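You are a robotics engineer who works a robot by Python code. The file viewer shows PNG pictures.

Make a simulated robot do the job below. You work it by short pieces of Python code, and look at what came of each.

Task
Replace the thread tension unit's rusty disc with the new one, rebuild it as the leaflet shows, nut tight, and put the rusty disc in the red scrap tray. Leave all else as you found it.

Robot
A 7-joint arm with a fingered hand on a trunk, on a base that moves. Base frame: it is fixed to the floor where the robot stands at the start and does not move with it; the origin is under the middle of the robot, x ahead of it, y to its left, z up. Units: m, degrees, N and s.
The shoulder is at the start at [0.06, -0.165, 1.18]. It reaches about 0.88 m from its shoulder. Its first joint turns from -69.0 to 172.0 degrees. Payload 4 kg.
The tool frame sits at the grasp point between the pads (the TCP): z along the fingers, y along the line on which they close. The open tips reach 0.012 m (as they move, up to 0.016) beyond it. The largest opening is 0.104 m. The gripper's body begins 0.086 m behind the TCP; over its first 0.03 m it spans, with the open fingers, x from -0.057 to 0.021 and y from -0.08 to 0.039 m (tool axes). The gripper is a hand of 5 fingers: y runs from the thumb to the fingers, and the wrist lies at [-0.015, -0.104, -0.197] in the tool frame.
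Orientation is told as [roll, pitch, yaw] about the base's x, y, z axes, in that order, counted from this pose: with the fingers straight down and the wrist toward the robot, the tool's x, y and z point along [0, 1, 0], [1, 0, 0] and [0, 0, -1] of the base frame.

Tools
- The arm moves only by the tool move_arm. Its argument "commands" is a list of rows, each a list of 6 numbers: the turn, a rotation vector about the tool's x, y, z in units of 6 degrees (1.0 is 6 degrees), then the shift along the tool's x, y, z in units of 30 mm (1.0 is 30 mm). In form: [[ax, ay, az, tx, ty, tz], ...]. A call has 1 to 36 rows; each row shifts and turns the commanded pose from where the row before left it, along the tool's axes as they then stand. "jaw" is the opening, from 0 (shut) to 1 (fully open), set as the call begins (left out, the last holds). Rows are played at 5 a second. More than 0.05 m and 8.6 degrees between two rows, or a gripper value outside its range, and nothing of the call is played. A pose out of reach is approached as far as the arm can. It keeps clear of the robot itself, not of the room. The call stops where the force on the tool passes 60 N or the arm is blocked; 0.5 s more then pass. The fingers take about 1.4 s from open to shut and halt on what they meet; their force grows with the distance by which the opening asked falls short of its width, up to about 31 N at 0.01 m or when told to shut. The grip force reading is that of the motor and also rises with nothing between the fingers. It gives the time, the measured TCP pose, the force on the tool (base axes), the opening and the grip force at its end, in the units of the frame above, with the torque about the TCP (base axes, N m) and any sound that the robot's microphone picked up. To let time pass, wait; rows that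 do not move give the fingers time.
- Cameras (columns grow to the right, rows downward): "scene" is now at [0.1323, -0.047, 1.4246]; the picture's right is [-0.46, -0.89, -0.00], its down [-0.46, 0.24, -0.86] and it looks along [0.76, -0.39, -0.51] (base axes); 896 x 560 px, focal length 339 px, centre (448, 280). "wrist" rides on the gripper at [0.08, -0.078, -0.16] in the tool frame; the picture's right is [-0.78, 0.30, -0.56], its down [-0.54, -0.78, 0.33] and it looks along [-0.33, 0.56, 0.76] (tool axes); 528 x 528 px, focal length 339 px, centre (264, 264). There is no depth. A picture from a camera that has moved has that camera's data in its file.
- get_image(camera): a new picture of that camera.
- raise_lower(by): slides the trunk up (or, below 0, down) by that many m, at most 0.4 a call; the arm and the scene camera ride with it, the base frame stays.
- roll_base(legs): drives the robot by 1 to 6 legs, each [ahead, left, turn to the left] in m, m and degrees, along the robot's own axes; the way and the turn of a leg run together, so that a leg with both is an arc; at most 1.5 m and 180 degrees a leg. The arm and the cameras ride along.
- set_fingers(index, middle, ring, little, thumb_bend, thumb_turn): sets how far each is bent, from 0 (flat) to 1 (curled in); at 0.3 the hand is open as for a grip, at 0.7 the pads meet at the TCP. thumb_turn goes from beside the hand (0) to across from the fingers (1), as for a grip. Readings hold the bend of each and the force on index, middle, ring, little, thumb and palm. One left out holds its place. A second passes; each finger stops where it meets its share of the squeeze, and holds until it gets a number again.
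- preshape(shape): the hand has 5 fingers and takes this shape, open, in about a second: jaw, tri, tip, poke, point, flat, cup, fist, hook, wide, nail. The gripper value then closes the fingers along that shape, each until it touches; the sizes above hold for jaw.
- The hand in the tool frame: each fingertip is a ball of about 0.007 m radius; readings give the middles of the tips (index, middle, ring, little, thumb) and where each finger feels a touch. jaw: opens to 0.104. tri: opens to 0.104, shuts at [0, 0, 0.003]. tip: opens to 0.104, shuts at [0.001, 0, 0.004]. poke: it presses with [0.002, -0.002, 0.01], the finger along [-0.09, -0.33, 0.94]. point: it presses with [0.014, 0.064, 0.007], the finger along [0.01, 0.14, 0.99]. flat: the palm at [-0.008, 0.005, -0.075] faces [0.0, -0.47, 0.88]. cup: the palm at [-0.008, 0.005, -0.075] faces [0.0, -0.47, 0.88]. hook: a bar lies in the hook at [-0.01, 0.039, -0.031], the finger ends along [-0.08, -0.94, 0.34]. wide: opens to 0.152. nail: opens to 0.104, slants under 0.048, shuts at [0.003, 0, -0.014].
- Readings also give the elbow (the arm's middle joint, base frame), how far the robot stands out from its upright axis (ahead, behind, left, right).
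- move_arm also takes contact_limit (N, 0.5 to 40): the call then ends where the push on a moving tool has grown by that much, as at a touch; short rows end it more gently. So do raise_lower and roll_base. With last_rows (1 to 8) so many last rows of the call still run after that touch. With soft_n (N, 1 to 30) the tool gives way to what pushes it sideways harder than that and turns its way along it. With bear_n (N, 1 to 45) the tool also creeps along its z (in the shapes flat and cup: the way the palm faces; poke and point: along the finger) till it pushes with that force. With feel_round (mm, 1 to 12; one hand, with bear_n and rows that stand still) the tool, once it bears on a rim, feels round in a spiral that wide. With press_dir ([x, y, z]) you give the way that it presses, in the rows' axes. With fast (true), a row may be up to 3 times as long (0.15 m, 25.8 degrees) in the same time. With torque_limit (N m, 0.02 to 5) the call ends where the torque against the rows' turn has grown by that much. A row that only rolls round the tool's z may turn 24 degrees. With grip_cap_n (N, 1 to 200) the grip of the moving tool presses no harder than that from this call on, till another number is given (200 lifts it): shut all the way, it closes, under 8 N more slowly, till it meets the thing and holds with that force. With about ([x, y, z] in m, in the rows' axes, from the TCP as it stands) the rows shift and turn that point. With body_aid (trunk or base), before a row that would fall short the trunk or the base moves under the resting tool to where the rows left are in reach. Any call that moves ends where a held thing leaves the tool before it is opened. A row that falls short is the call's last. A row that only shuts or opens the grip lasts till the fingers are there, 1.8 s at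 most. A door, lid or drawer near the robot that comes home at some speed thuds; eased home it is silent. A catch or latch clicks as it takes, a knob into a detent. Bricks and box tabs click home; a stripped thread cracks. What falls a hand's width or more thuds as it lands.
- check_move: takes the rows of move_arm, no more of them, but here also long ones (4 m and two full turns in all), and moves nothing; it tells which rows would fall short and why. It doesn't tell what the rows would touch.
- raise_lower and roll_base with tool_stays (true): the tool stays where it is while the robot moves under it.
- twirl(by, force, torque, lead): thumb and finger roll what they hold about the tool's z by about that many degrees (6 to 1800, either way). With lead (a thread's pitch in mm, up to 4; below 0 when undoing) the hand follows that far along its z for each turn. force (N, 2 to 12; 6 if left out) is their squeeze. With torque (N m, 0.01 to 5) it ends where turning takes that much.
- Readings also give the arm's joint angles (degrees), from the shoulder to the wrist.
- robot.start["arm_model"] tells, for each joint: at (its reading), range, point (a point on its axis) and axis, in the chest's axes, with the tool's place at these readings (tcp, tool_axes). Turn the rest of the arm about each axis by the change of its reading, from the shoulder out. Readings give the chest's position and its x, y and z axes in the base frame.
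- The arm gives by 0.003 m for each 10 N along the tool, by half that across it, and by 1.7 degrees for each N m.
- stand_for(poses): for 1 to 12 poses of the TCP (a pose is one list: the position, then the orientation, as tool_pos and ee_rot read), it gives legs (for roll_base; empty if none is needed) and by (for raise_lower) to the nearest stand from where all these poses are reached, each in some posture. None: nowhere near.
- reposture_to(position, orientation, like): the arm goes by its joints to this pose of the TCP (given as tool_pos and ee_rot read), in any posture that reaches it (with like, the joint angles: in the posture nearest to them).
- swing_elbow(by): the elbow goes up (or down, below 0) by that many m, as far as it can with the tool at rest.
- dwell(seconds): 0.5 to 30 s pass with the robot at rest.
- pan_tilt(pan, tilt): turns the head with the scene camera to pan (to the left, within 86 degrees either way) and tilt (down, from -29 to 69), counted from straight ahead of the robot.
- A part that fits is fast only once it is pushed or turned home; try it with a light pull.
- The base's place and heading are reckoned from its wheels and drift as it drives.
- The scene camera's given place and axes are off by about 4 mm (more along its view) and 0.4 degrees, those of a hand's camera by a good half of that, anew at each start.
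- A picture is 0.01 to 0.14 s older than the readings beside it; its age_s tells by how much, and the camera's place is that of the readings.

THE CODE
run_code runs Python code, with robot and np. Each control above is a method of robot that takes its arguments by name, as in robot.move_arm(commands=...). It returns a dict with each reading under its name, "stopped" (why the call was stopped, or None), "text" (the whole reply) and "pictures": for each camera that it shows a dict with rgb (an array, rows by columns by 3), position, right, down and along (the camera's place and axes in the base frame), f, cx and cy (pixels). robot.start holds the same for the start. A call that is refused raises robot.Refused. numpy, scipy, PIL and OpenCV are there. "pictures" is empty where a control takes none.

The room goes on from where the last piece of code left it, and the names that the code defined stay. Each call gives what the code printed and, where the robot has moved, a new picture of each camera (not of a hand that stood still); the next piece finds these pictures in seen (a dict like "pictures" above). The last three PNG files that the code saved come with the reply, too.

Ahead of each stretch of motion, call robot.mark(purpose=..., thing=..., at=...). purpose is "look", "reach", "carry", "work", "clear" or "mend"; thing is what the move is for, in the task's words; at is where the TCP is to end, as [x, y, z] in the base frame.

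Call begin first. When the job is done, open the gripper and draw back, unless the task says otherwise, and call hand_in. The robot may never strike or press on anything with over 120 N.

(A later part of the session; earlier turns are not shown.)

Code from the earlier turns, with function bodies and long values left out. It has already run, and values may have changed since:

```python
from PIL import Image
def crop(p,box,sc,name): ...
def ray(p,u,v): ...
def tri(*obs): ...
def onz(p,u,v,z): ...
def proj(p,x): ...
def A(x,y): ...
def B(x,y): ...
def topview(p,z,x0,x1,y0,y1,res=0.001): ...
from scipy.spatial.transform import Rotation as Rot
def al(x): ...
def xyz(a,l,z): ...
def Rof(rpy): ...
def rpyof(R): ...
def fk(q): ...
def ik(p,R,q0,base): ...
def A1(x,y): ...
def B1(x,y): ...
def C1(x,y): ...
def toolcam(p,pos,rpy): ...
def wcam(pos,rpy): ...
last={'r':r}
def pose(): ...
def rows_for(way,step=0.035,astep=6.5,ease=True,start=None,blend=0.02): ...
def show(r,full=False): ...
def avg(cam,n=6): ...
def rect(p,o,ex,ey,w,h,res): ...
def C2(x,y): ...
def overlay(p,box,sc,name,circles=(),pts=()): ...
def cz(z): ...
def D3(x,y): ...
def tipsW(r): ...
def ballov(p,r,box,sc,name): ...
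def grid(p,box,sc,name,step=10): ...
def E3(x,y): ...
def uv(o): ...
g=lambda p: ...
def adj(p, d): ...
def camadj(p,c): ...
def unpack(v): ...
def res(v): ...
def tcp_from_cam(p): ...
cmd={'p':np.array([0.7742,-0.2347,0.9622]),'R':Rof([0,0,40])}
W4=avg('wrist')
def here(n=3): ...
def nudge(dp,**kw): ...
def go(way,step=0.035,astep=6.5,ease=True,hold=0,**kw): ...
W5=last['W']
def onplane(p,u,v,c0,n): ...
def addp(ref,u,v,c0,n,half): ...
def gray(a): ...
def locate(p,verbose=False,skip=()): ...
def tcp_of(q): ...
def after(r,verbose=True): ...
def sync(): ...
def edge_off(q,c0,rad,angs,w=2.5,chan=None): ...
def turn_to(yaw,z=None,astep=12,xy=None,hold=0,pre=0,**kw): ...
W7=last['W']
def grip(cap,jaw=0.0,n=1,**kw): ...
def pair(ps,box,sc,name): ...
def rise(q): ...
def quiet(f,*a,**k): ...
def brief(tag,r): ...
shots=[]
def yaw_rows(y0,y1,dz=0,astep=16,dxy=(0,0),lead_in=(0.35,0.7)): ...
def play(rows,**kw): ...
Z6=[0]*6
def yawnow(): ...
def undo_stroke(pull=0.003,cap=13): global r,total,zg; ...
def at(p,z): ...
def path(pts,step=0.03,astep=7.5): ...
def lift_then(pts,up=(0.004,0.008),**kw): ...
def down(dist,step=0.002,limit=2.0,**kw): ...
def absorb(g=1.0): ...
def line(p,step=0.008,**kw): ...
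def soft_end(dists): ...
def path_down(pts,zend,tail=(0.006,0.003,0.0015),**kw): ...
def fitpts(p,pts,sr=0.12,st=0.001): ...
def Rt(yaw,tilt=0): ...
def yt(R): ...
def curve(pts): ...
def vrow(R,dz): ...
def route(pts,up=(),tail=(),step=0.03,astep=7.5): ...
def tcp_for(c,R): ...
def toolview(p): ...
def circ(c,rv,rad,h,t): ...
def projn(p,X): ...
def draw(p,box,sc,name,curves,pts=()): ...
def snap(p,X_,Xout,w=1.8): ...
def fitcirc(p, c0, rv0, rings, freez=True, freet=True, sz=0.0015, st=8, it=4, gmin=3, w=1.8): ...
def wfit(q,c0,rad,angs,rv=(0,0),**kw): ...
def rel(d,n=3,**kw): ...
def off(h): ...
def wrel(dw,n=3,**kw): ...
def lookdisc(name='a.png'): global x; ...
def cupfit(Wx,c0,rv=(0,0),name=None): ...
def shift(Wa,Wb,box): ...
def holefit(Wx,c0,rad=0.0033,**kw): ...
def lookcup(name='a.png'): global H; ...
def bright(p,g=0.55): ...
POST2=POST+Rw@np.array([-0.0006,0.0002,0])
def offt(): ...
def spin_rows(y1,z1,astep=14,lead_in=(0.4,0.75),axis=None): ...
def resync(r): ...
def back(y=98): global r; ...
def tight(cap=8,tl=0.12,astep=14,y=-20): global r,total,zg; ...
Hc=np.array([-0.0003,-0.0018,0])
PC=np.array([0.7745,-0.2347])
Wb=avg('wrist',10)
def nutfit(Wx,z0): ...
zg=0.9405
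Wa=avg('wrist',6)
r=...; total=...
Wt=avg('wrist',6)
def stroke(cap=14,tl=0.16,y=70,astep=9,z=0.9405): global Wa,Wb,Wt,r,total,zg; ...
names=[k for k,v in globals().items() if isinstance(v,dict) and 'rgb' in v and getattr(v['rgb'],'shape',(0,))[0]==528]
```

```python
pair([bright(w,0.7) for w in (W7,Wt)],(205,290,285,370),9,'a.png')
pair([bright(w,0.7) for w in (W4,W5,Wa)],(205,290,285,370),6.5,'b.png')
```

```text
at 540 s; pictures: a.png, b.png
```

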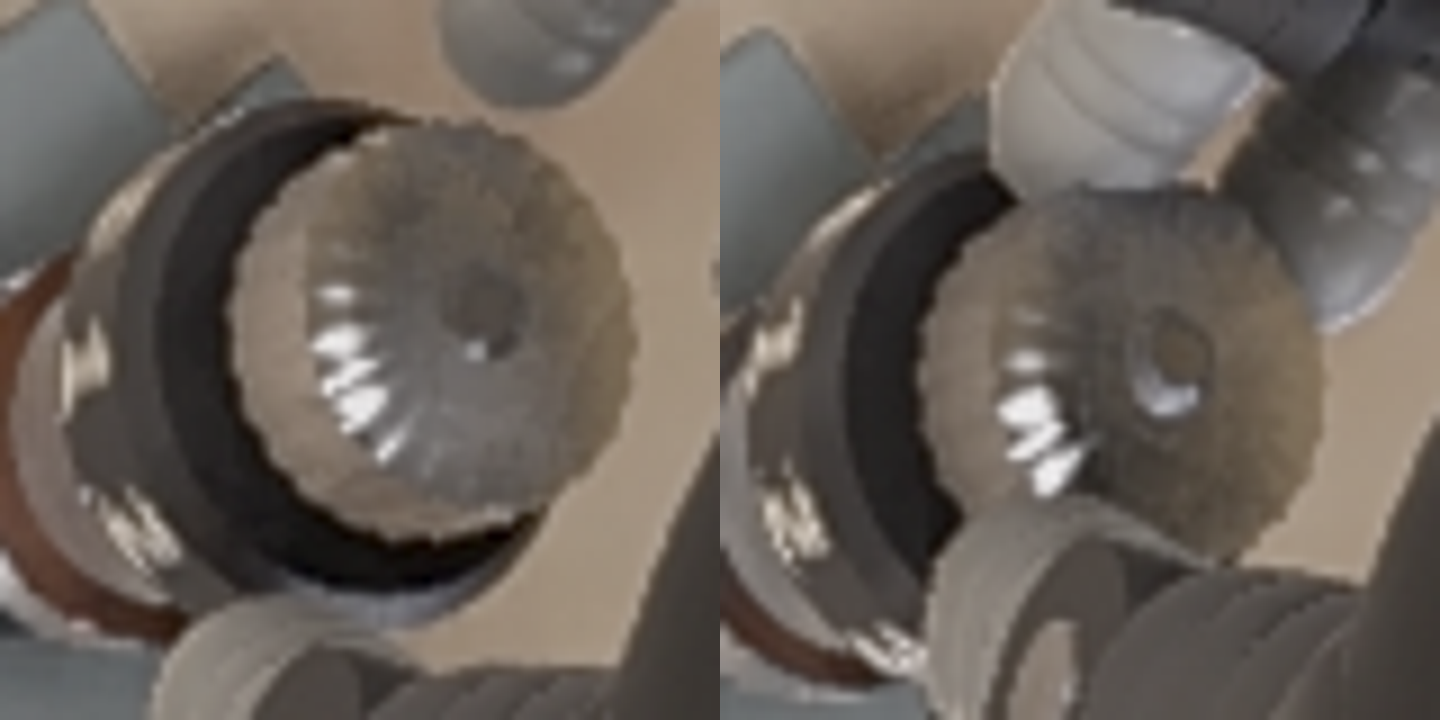

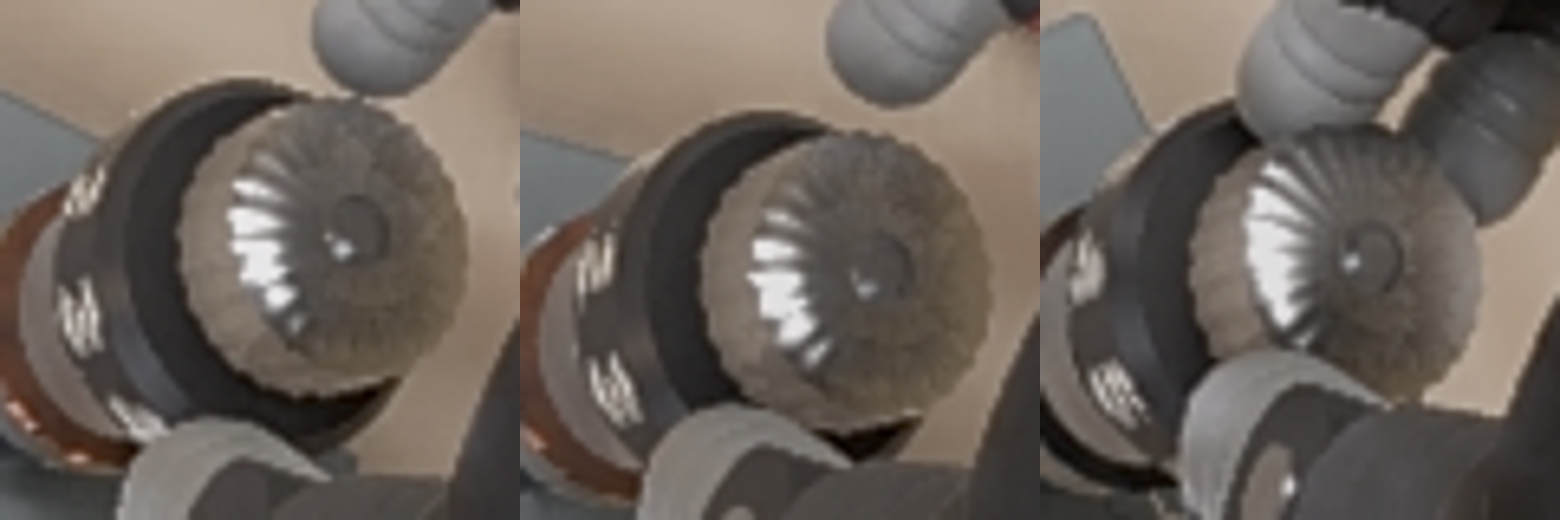

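```python
stroke(z=0.9404,y=80,astep=9,tl=0.15)
```

```text
back: err [-0.7 -2.1  1.6] F [0.5, -0.4, 0.5] ff [0.0, 0.2, 0.0, 0.1, 0.1, 0.1] None
  centring [-0.1  0.7  1.4]
grip t 544.8 pos [0.7742, -0.234, 0.9395] yaw 79.9 F [-1.22, 0.61, 0.67] M 0.01 w 0.0168 ff 5.7 9.0 thumb [0.0006, -0.0189, 0.0032] stop None
{'time': 547.8, 'stopped': None, 'tool_pos': [0.7756, -0.2366, 0.9395], 'ee_rot': [0.0, 0.1, -20.1], 'wrist_force': [-2.0, 2.0, 0.2], 'moment': [0.01, -0.01, 0.06], 'width': 0.0164, 'grasp_force': 9.8, 'finger forces': [4.5, 4.4, 0.0, 0.0, 10.1, 0.0], 'joint angles': [-50.6, 146.7, 52.5, 111.4, 79.2, -76.7, 109.1]} tips [0.0093, 0.0126, 0.0036] [0.0006, -0.0189, 0.0032]
  >> ['touch: [[0.0067, 0.009, 0.0039], [-0.0065, 0.0089, 0.0028], -, -, [0.0005, -0.0133, 0.0032]]', "joints allow a turn about the tool's z of: [20.0, -160.0]"]
1838.0000000000086
at 548 s; pictures: scene, wrist, a.png
```

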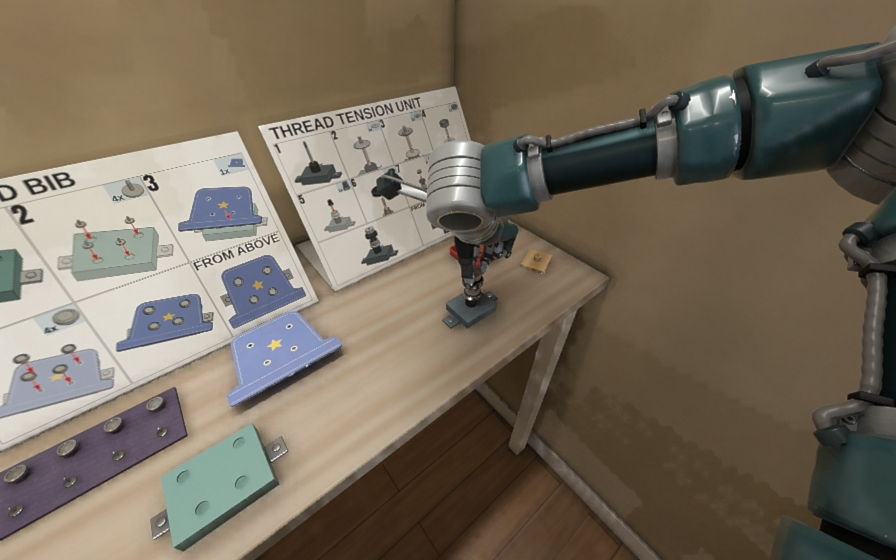

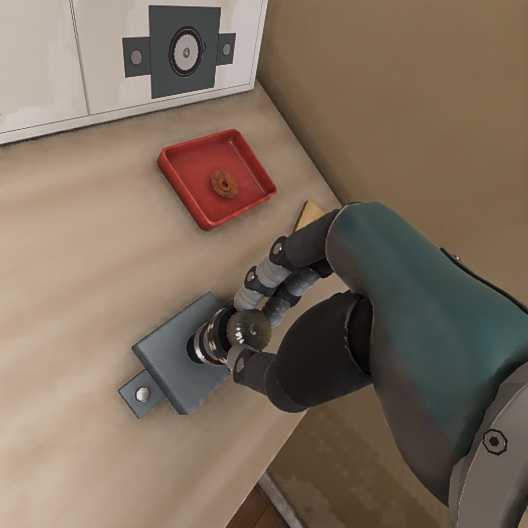

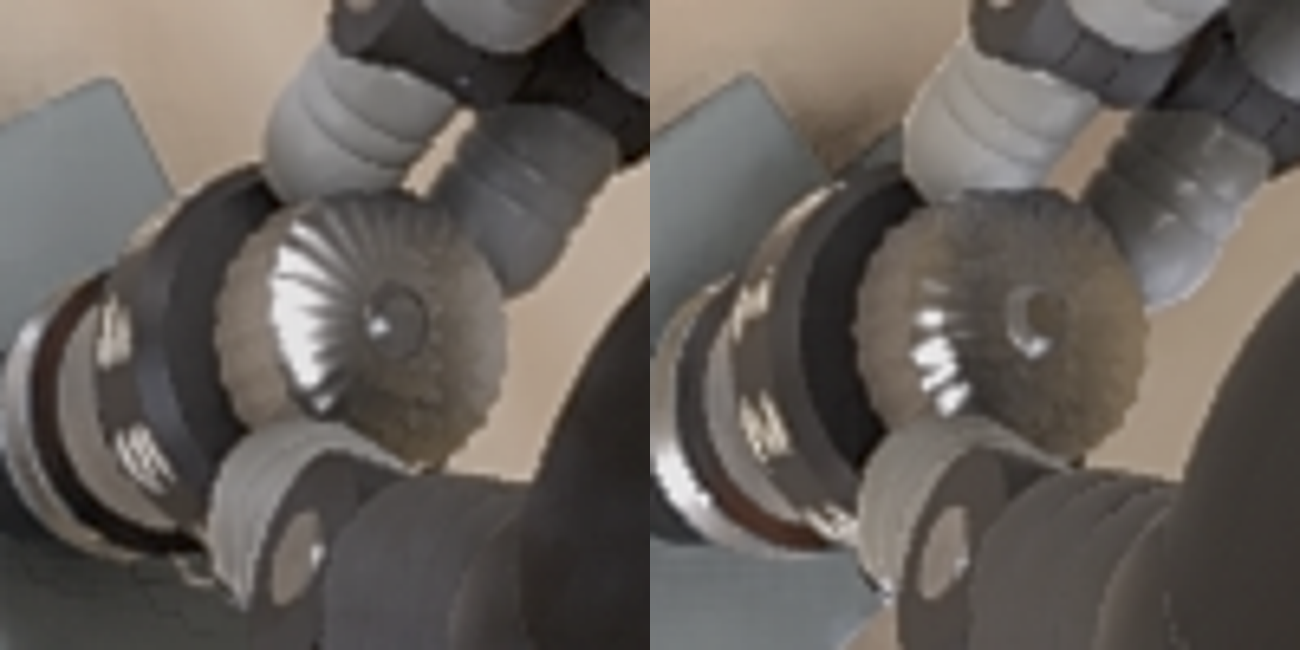

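```python
stroke(z=0.9402,y=80,astep=7,tl=0.15,cap=20)
```

```text
back: err [-0.9 -1.7 -0.1] F [-0.6, 1.0, -0.4] ff [0.0, 0.0, 0.0, 0.1, 0.1, 0.0] None
  centring [-0.9  0.3 -0.3]
grip t 552.7 pos [0.7757, -0.2356, 0.9401] yaw 79.9 F [-2.13, -1.56, 0.4] M -0.05 w 0.0144 ff 9.4 19.6 thumb [0.0006, -0.0166, 0.0026] stop None
{'time': 556.4, 'stopped': None, 'tool_pos': [0.776, -0.2356, 0.9393], 'ee_rot': [-0.1, 0.1, -19.9], 'wrist_force': [-4.5, 1.6, -0.2], 'moment': [0.0, 0.05, 0.02], 'width': 0.0135, 'grasp_force': 20.0, 'finger forces': [8.6, 7.6, 0.1, 0.0, 20.8, 0.0], 'joint angles': [-51.9, 146.2, 53.9, 111.3, 78.2, -77.8, 108.9]} tips [0.0091, 0.0125, 0.0042] [0.0, -0.0176, 0.0025]
  >> ['touch: [[0.0073, 0.0084, 0.0042], [-0.0078, 0.0093, 0.0037], -, -, [-0.0003, -0.0133, 0.0028]]', "joints allow a turn about the tool's z of: [20.0, -160.0]"]
1938.0000000000105
at 556 s; pictures: scene, wrist, a.png
```

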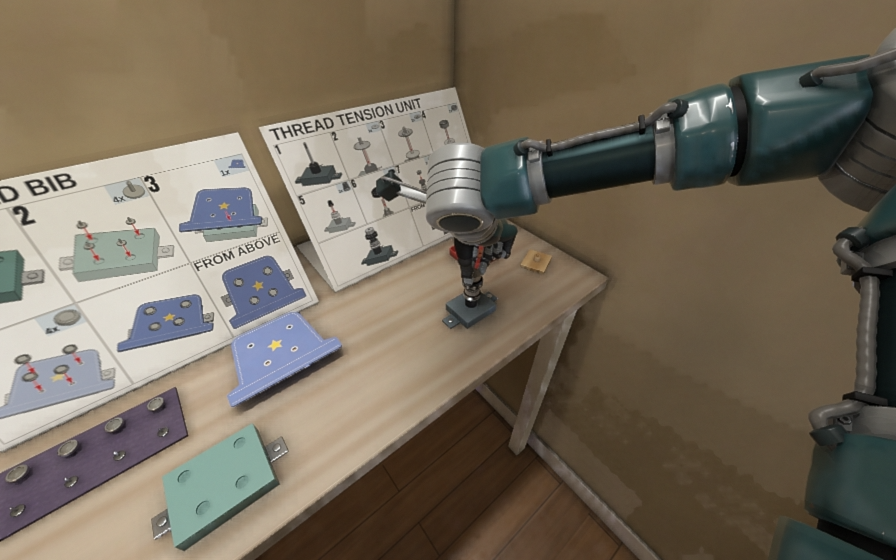

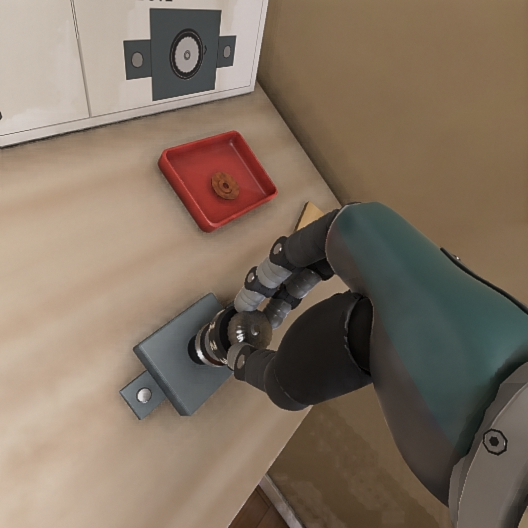

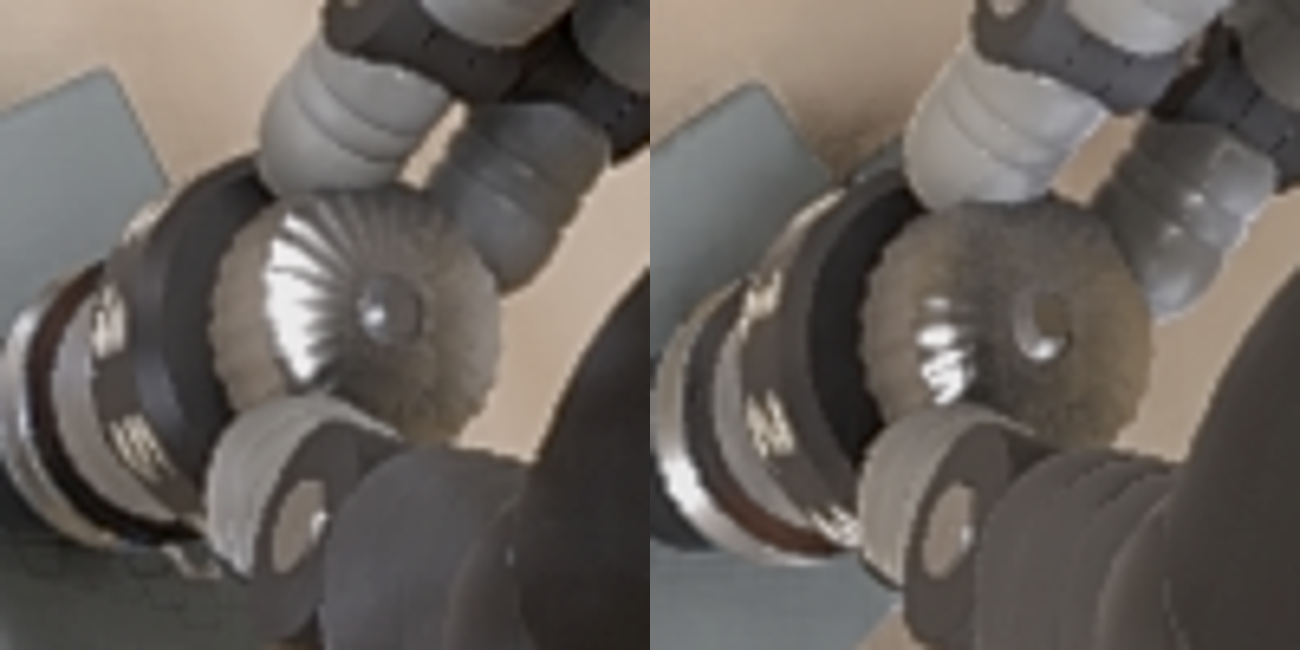

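```python
def heights(Wx,name=None):
    qq=locate(Wx);d=POST2-qq['position'];az=np.degrees(np.arctan2(d[1],d[0]))
    def zfit(rad,z0,ang,w=2.0):
        z=z0
        for _ in range(4):
            t=np.radians(az+np.array(ang,float));c=at(POST2,z)
            X=circ(c,[0,0],rad,0,t);S_=snap(qq,X,circ(c,[0,0],rad+1e-4,0,t),w)
            J=(projn(qq,X+[0,0,0.001])-projn(qq,X));u0=projn(qq,X)
            a=np.array([J[i]@s[1] for i,s in enumerate(S_)]);b=np.array([(s[0]-u0[i])@s[1] for i,s in enumerate(S_)]);g=np.array([s[2] for s in S_])>2
            z+=0.001*np.median(b[g]/a[g])
        return z
    zn=zfit(0.012,0.9385,np.arange(-10,31,4));zb=zfit(0.012,0.9285,180+np.arange(-30,11,4))
    print('az',round(az),'nut top',round(zn*1000,2),'nut bottom',round(zb*1000,2))
    return overlay(bright(qq,0.7),(195,285,285,375),8,None,[(at(POST2,0.9390),0.012),(at(POST2,0.9285),0.012),(at(POST2,0.9285),0.0155),(at(POST2,0.917),0.0175),(POST2,0.0021)])
ims=[heights(w) for w in (W4,Wb)]
Image.fromarray(np.hstack(ims)).save('a.png')
print(r['text'])
```

```text
az -6 nut top 938.69 nut bottom 928.5
az 33 nut top 938.6 nut bottom 928.25
time: 556.4
tool_pos: [0.776, -0.2356, 0.9393]
ee_rot: [-0.1, 0.1, -19.9]
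wrist_force: [-4.5, 1.6, -0.2]
moment: [0.0, 0.05, 0.02]
width: 0.0135
grasp_force: 20.0
shape: tri
bend: [0.66, 0.66, 1.0, 1.0, 0.62, 1.0]
finger forces: [8.6, 7.6, 0.1, 0.0, 20.8, 0.0]
fingertips: [[0.0091, 0.0125, 0.0042], [-0.0098, 0.0128, 0.0034], [-0.026, -0.0051, -0.065], [-0.0371, -0.0064, -0.0704], [0.0, -0.0176, 0.0025]]
touch: [[0.0073, 0.0084, 0.0042], [-0.0078, 0.0093, 0.0037], -, -, [-0.0003, -0.0133, 0.0028]]
joint angles: [-51.9, 146.2, 53.9, 111.3, 78.2, -77.8, 108.9]
elbow: [0.5906, -0.5056, 1.2471]
joints allow a turn about the tool's z of: [20.0, -160.0]
trunk travel left (down, up): [-0.569, 0.341]
robot x, y, heading: [0.2126, -0.254, 15.0]
stands out: [0.592, 0.24, 0.24, 0.419]
chest position: [0.2155, -0.254, 1.0756]
chest axes: [[0.9649, 0.2625, -0.002], [-0.2625, 0.9649, 0.0016], [0.0023, -0.001, 1.0]]
head pan, tilt: [-10.1, 42.0]
at 556 s; pictures: a.png
```

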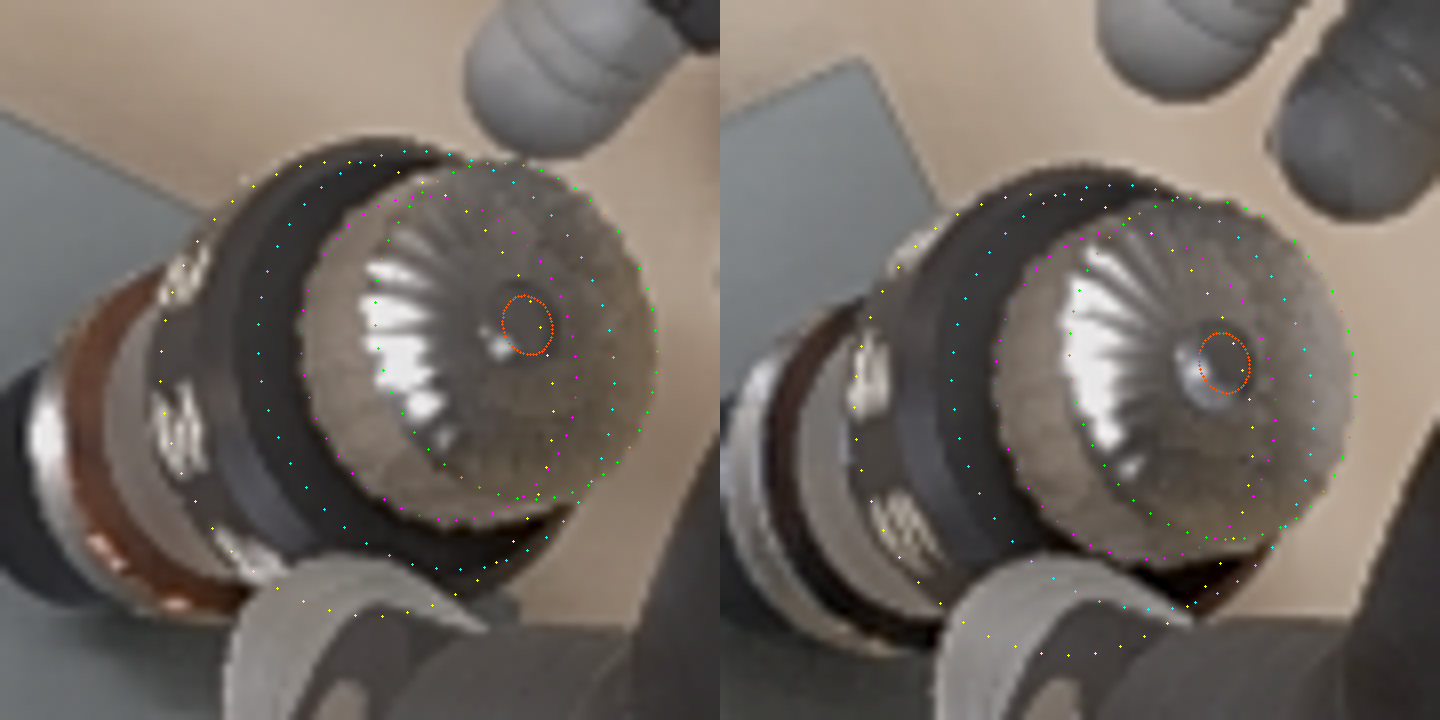

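```python
for k in range(2):
    stroke(z=0.9399-0.0002*k,y=80,astep=9,tl=0.15,cap=18)
    if r['stopped'] or abs(r['moment'][2])>0.08 or abs(r['ee_rot'][2]+20)>3: break
heights(Wb);
```

```text
back: err [ 0.5 -1.8 -0. ] F [0.1, -0.3, 0.2] ff [0.0, 0.1, 0.0, 0.0, 0.0, 0.1] None
  centring [0.2 0.2 0.1]
grip t 562.6 pos [0.7753, -0.2339, 0.9398] yaw 79.9 F [-0.55, -0.66, 0.2] M -0.01 w 0.0167 ff 6.7 13.9 thumb [-0.0002, -0.0191, 0.0033] stop None
{'time': 565.5, 'stopped': None, 'tool_pos': [0.7776, -0.2362, 0.9409], 'ee_rot': [0.1, -0.5, -20.0], 'wrist_force': [-1.7, 2.6, 0.3], 'moment': [0.0, -0.02, 0.08], 'width': 0.013, 'grasp_force': 18.0, 'finger forces': [9.3, 6.9, 0.0, 0.1, 17.1, 0.0], 'joint angles': [-50.5, 146.9, 52.1, 111.7, 78.7, -76.5, 109.6]} tips [0.0091, 0.011, 0.0037] [-0.0008, -0.0156, 0.0018]
  >> ['touch: [[0.0066, 0.0075, 0.0042], [-0.007, 0.0095, 0.003], -, -, [-0.0007, -0.0127, 0.0024]]', "joints allow a turn about the tool's z of: [20.0, -160.0]"]
2038.0000000000123
back: err [-0.3 -2.5  1.5] F [-0.1, 0.0, 0.1] ff [0.1, 0.1, 0.1, 0.0, 0.0, 0.1] None
  centring [-0.2  1.1  1.2]
grip t 570.7 pos [0.7747, -0.234, 0.9388] yaw 79.8 F [0.54, 0.61, 0.22] M -0.01 w 0.0173 ff 5.5 11.0 thumb [0.0, -0.019, 0.0028] stop None
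{'time': 575.2, 'stopped': 'stopped in row 11: the torque grew by the amount asked; the commanded pose is now the measured one', 'tool_pos': [0.7757, -0.2341, 0.9401], 'ee_rot': [0.3, -0.1, 5.6], 'wrist_force': [0.2, 0.8, 0.6], 'moment': [0.04, 0.01, 0.12], 'width': 0.0169, 'grasp_force': 18.0, 'finger forces': [9.3, 8.5, 0.0, 0.1, 17.3, 0.0], 'joint angles': [-46.9, 140.1, 47.8, 115.4, 75.0, -59.2, 86.6]} tips [0.0085, 0.0125, 0.0029] [0.0001, -0.0186, 0.0024]
  >> ['touch: [[0.0064, 0.0088, 0.0028], [-0.0082, 0.009, 0.0035], -, -, [0.0006, -0.0127, 0.0018]]', "joints allow a turn about the tool's z of: [40.0, -130.0]", 'stopped in row 11: the torque grew by the amount asked; the commanded pose is now the measured one']
2112.600000000013
az 34 nut top 937.67 nut bottom 927.2
at 575 s; pictures: scene, wrist, a.png
```

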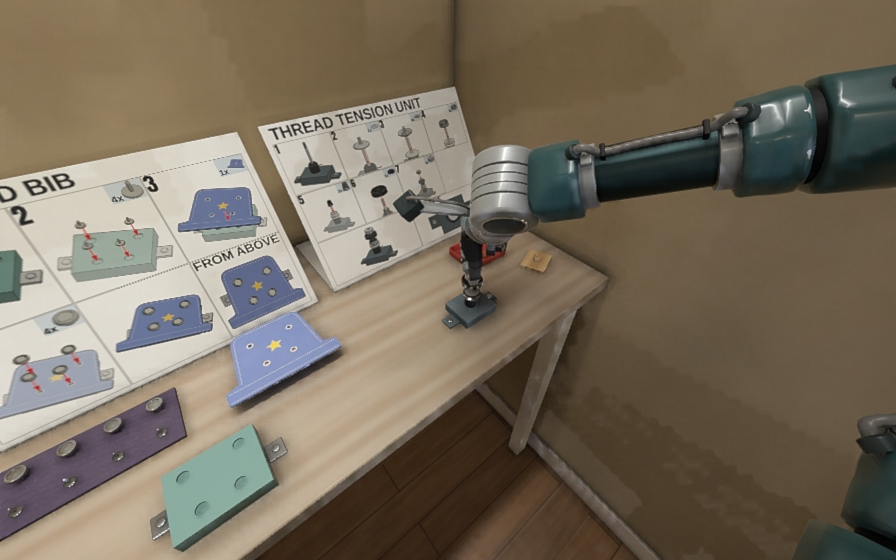

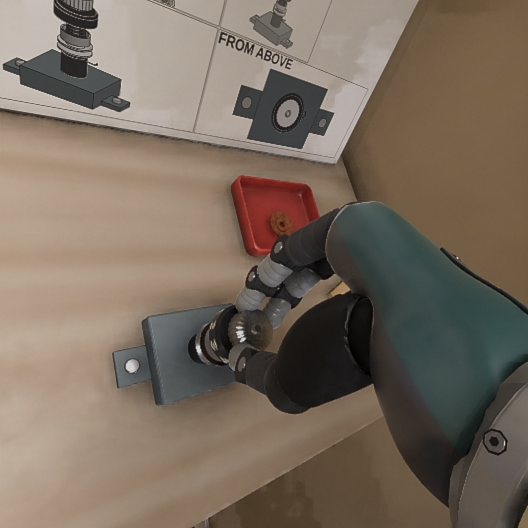

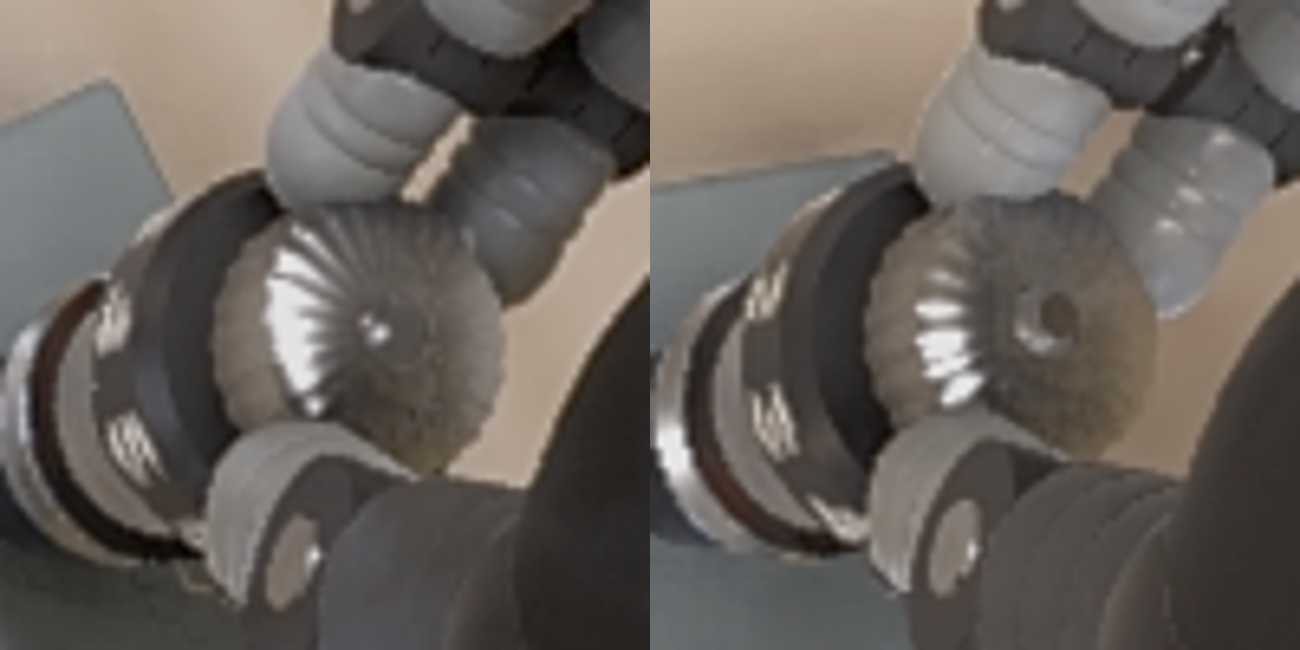

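```python
y0=r['ee_rot'][2];Wa=avg('wrist',8)
r=play([[0,0,0.5,0,0,0.00008/0.03]]*8,torque_limit=0.12);show(r)
cmd['p']=np.array(r['tool_pos']);cmd['R']=Rof(r['ee_rot']);print('turned',y0-r['ee_rot'][2])
Wt=avg('wrist',8)
pair([bright(w,0.7) for w in (Wa,Wt)],(195,280,295,380),6.5,'a.png')
```

```text
{'time': 577.4, 'stopped': None, 'tool_pos': [0.7758, -0.234, 0.9399], 'ee_rot': [0.1, -0.3, -18.2], 'wrist_force': [0.6, -1.0, -0.4], 'moment': [-0.01, 0.02, 0.2], 'width': 0.0175, 'grasp_force': 17.4, 'finger forces': [9.0, 9.5, 0.0, 0.1, 17.5, 0.1], 'joint angles': [-49.9, 147.0, 51.4, 111.9, 78.6, -74.9, 108.3]} tips [0.0085, 0.0125, 0.0029] [-0.0009, -0.0184, 0.002]
  >> ['touch: [[0.0057, 0.0089, 0.0033], [-0.0084, 0.0092, 0.0024], -, -, [-0.0011, -0.0132, 0.0023]]', "joints allow a turn about the tool's z of: [20.0, -160.0]"]
turned 23.799999999999997
at 577 s; pictures: scene, wrist, a.png
```

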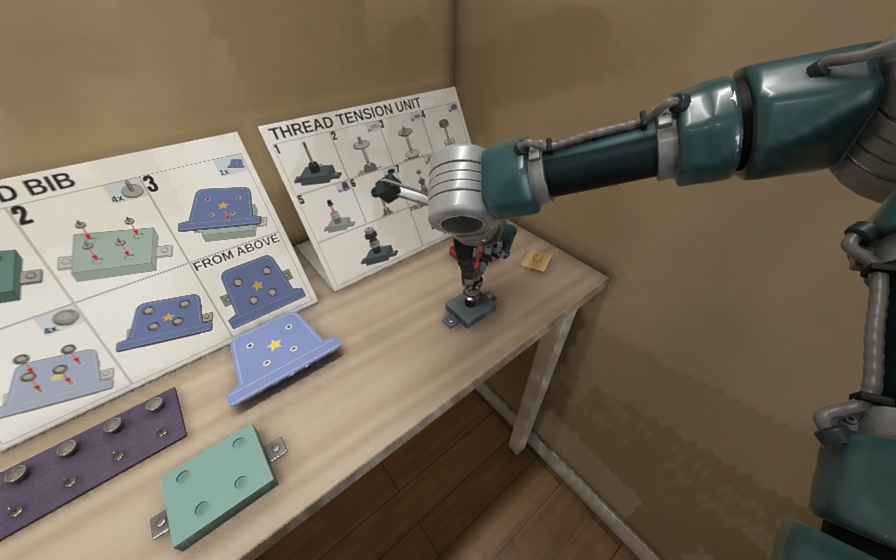

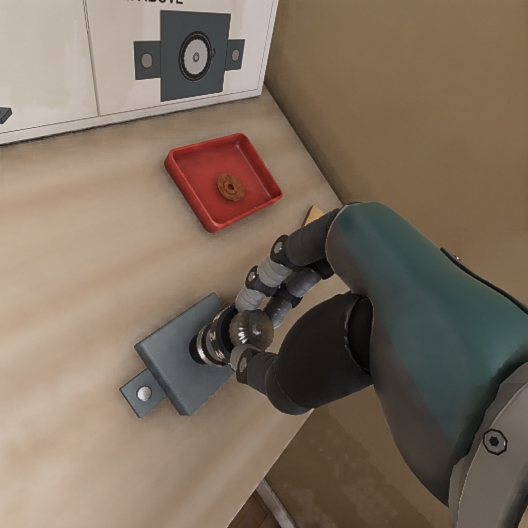

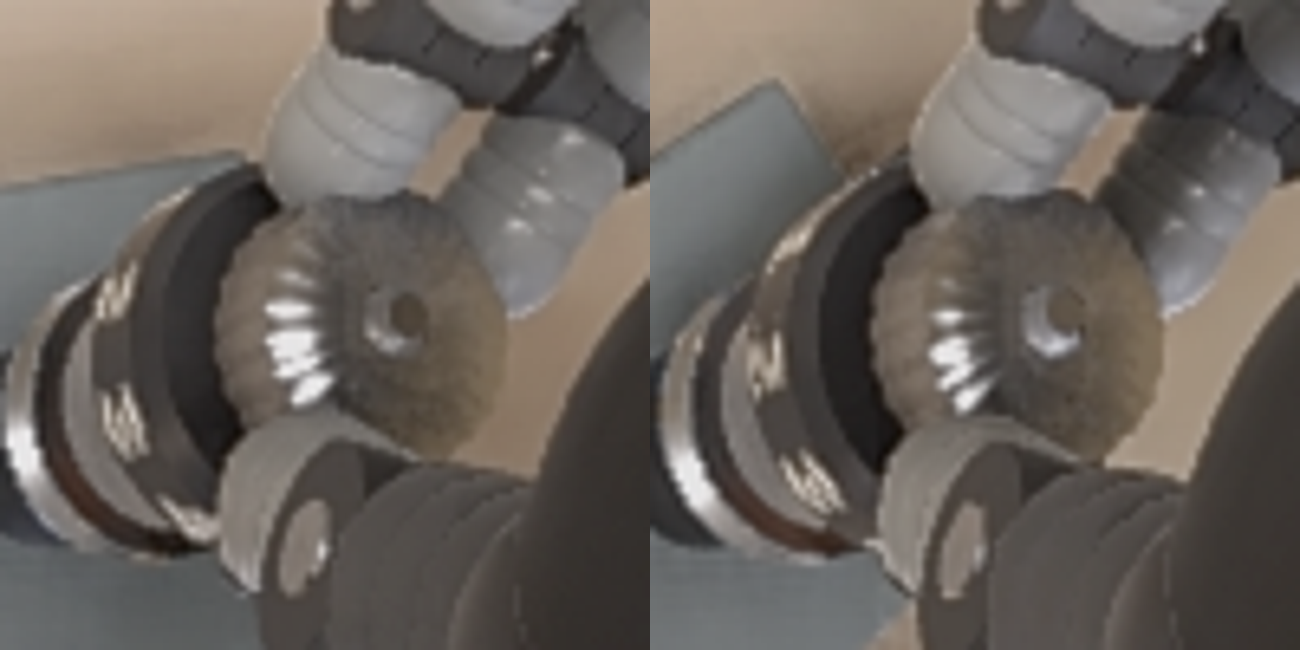

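```python
from scipy.ndimage import map_coordinates,gaussian_filter1d
def nut_c(Wx,ztop):
    tv=toolview(Wx)
    x,P=quiet(fitcirc,tv,np.array([Hc[0],Hc[1],ztop]),[0,0],[(0.0119,0.0105,np.arange(-50,61,4)),(0.0119,0.0,np.arange(140,241,4))],freez=False,freet=False,w=3.0,gmin=2,it=6)
    return tv,x[:3]
def unwrap(Wx,ztop,a0=-60,a1=80):
    tv,c=nut_c(Wx,ztop);t=np.radians(np.arange(a0,a1,0.25));g=gray(tv['rgb']).astype('f4');rows=[]
    for rr in np.arange(0.006,0.012,0.0002): 
        u=projn(tv,circ(c,[0,0],rr,0,t));rows.append(map_coordinates(g,[u[:,1]-0.5,u[:,0]-0.5],order=3))
    for h in np.arange(0,0.0135,0.0002):
        u=projn(tv,circ(c,[0,0],0.0119,h,t));rows.append(map_coordinates(g,[u[:,1]-0.5,u[:,0]-0.5],order=3))
    print((c*1000).round(2));return np.array(rows)
Ua,Ut=unwrap(Wa,0.0025),unwrap(Wt,0.0025)
def hp(U): 
    D=np.log(U+5)-gaussian_filter1d(np.log(U+5),30,axis=1);return np.clip(128+D*900,0,255)
im=np.vstack([hp(Ua),np.zeros((3,Ua.shape[1])),hp(Ut)]).astype('u1')
Image.fromarray(im).resize((im.shape[1]*2,im.shape[0]*4),Image.BICUBIC).save('a.png')
pair([bright(w,0.7) for w in (Wa,Wt)],(222,302,280,360),13,'b.png')
```

```text
[-0.91 -0.69  2.5 ]
[-1.56 -0.34  2.5 ]
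at 577 s; pictures: a.png, b.png
```

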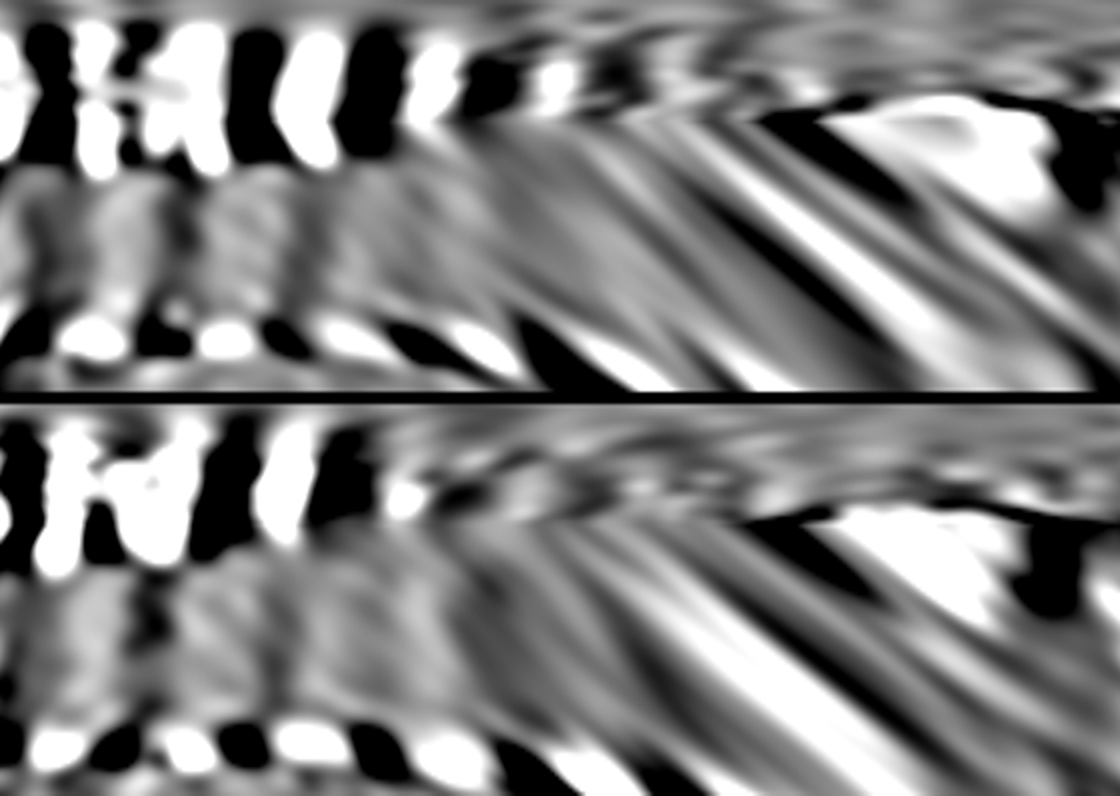

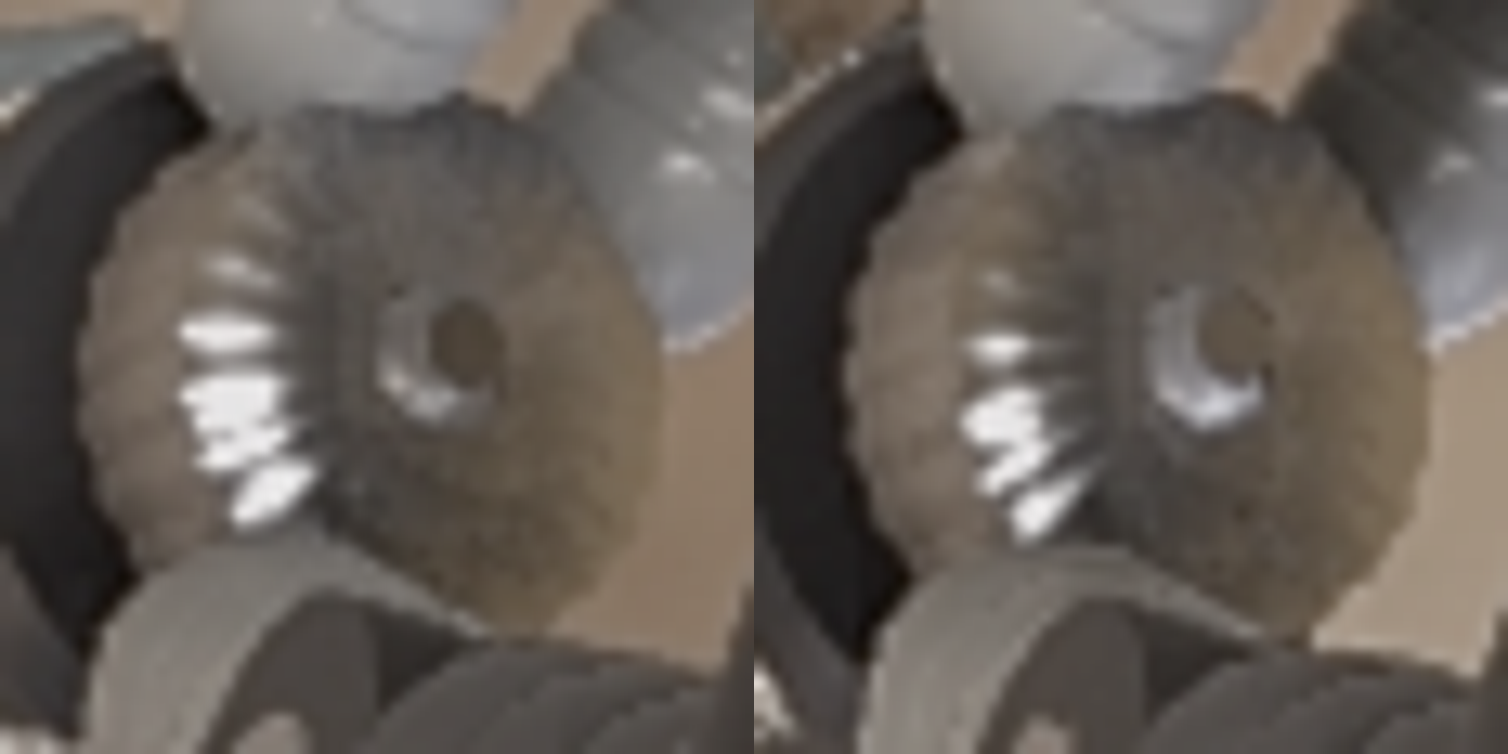

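```python
cmd['R']=Rot.from_euler('z',0,degrees=True).as_matrix()@Rof([0.1,-0.2,r['ee_rot'][2]])
Hc=np.array([-0.0003,-0.0015,0]);z=zg=0.9384
Wb,eb=back(55);quiet(after,r)
pt=last['R'].T@(POST2-last['p']);d=np.r_[pt[:2]-Hc[:2],last['p'][2]-z];print('  centring',(d*1000).round(1))
Wb=avg('wrist',8);im=heights(Wb);Image.fromarray(im).save('b.png')
if not r['stopped'] and np.abs(d).max()<0.005:
    d=d*0.85
    r=play([[0,0,0,*map(float,d*f/0.03)] for f in (0.6,0.4)]+[Z6]*3,jaw=0,grip_cap_n=28);show(r)
    cmd['p']=np.r_[PC-(cmd['R']@Hc)[:2],z]
    Wa=avg('wrist',8);y0=r['ee_rot'][2]
    if np.linalg.norm(r['wrist_force'])<9:
        r=play(spin_rows(10,zg-0.0002,astep=3),torque_limit=0.3);show(r);resync(r);print('turned',y0-r['ee_rot'][2])
    Wt=avg('wrist',8)
    pair([bright(w,0.7) for w in (Wa,Wt)],(195,280,295,380),6.5,'a.png')
```

```text
back: err [ 0.4 -1.1 -1. ] F [0.3, 1.0, -0.2] ff [0.0, 0.0, 0.0, 0.0, 0.1, 0.0] None
  centring [ 0.6  0.5 -0.7]
az 9 nut top 937.64 nut bottom 927.05
{'time': 582.2, 'stopped': None, 'tool_pos': [0.7748, -0.2333, 0.9382], 'ee_rot': [0.2, -0.2, 54.6], 'wrist_force': [-1.2, -1.0, 2.7], 'moment': [-0.09, 0.06, -0.02], 'width': 0.0137, 'grasp_force': 11.7, 'finger forces': [3.3, 2.0, 0.1, 0.1, 8.3, 0.0], 'joint angles': [-52.4, 128.7, 52.0, 107.9, 102.9, -40.3, 10.9]} tips [0.009, 0.0101, 0.0035] [0.0003, -0.0158, 0.0024]
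  >> ['mean force: [-1.51, -1.78, 3.73]', 'touch: [[0.0074, 0.0083, 0.003], [-0.0081, 0.0085, 0.0026], -, -, [-0.0001, -0.013, 0.0026]]', "joints allow a turn about the tool's z of: [90.0, -80.0]"]
{'time': 584.9, 'stopped': 'stopped in row 9: the held thing left the tool; the commanded pose is now the measured one', 'tool_pos': [0.7847, -0.2352, 0.9403], 'ee_rot': [0.2, -0.7, 34.2], 'wrist_force': [12.0, 1.0, -2.3], 'moment': [-0.02, -0.04, -0.05], 'width': 0.0003, 'grasp_force': 27.9, 'finger forces': [17.3, 6.4, 0.1, 0.0, 0.0, 0.0], 'joint angles': [-46.0, 133.6, 44.9, 112.6, 84.9, -41.1, 48.3]} tips [0.0071, 0.0047, 0.0032] [0.0159, 0.0172, -0.0103]
  >> ['touch: [[0.009, 0.0084, -0.0018], [-0.0068, -0.0072, 0.0016], -, -, -]', "joints allow a turn about the tool's z of: [70.0, -100.0]", 'stopped in row 9: the held thing left the tool; the commanded pose is now the measured one']
turned 20.4
at 585 s; pictures: scene, wrist, b.png, a.png
```

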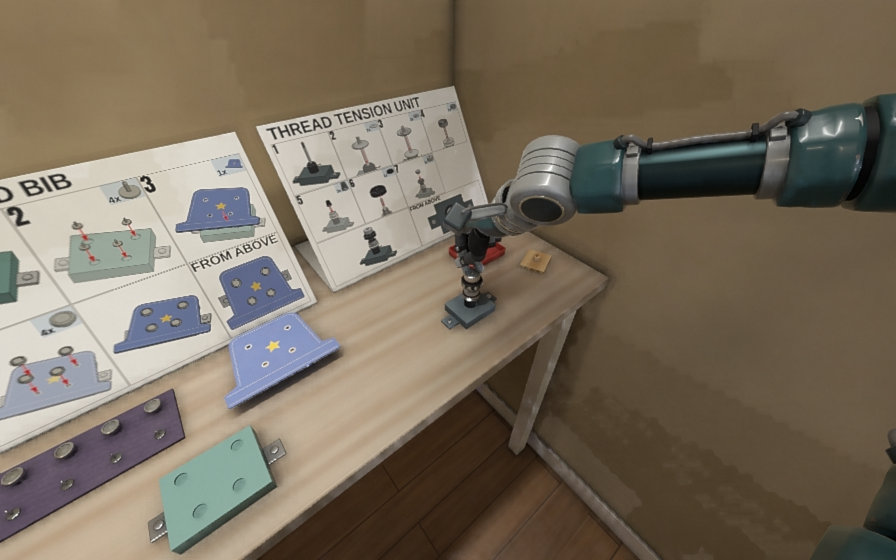

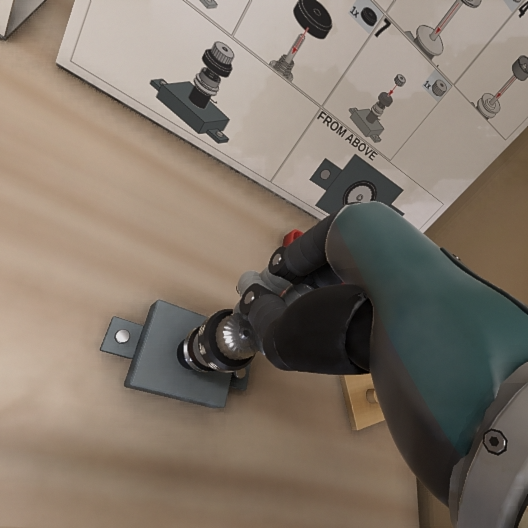

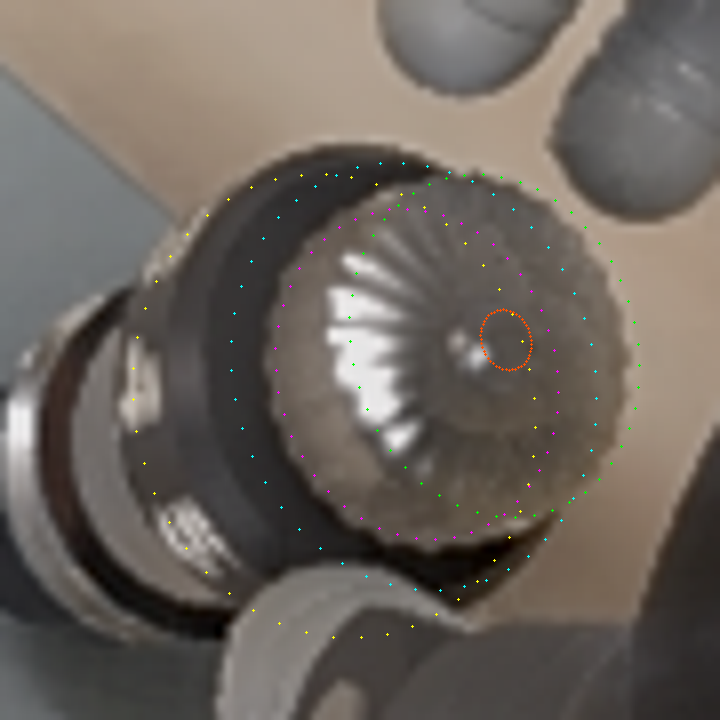

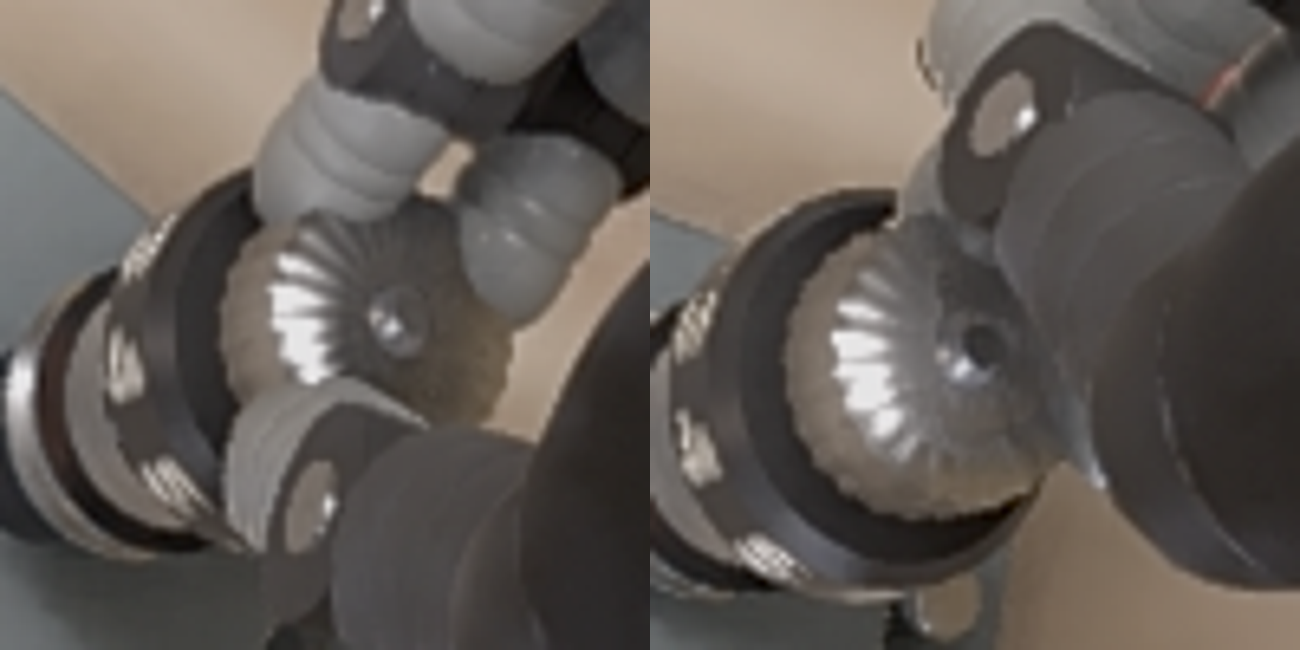

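```python
cmd['p']=np.array(r['tool_pos']);cmd['R']=Rof(r['ee_rot'])
robot.mark(purpose='mend',thing='nut',at=[0.776,-0.234,0.953])
rows=[vrow(cmd['R'],0.005),vrow(cmd['R'],0.006),vrow(cmd['R'],0.003),Z6]
r=play(rows,jaw=0.33,grip_cap_n=7);show(r);after(r)
Wb=avg('wrist',8);im=heights(Wb);Image.fromarray(im).save('b.png')
S2=avg('scene',8);crop(S2,(440,250,510,320),10,'c.png')
```

```text
{'time': 586.8, 'stopped': None, 'tool_pos': [0.7817, -0.2356, 0.9569], 'ee_rot': [0.4, -0.6, 34.4], 'wrist_force': [0.6, 0.0, -0.6], 'moment': [0.0, 0.04, 0.0], 'width': 0.035, 'grasp_force': 0.1, 'finger forces': [0.0, 0.0, 0.1, 0.0, 0.0, 0.1], 'joint angles': [-44.5, 133.2, 45.6, 112.1, 88.2, -42.4, 45.7]} tips [0.0087, 0.0249, 0.0038] [-0.0001, -0.0259, 0.0032]
  >> ["joints allow a turn about the tool's z of: [70.0, -100.0]"]
  used [0, 1, 2, 3, 4, 5, 6, 7, 8, 9, 10, 11, 12, 13, 14, 15, 16, 18, 19] corr [0.02 0.01 0.04] [ 0.1  0.1 -0.3] rms 0.06769352826642674
  cmd [ 0.7847 -0.2352  0.9543] vis [ 0.7806 -0.2357  0.9537] read-cmd [-3.  -0.4  2.6] vis-cmd [-4.1 -0.5 -0.6] [ 0.38 -0.56 34.35] post in tool [ 4.5 -4.8 13.8]
az -10 nut top 937.41 nut bottom 926.76
at 587 s; pictures: scene, wrist, b.png, c.png
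```

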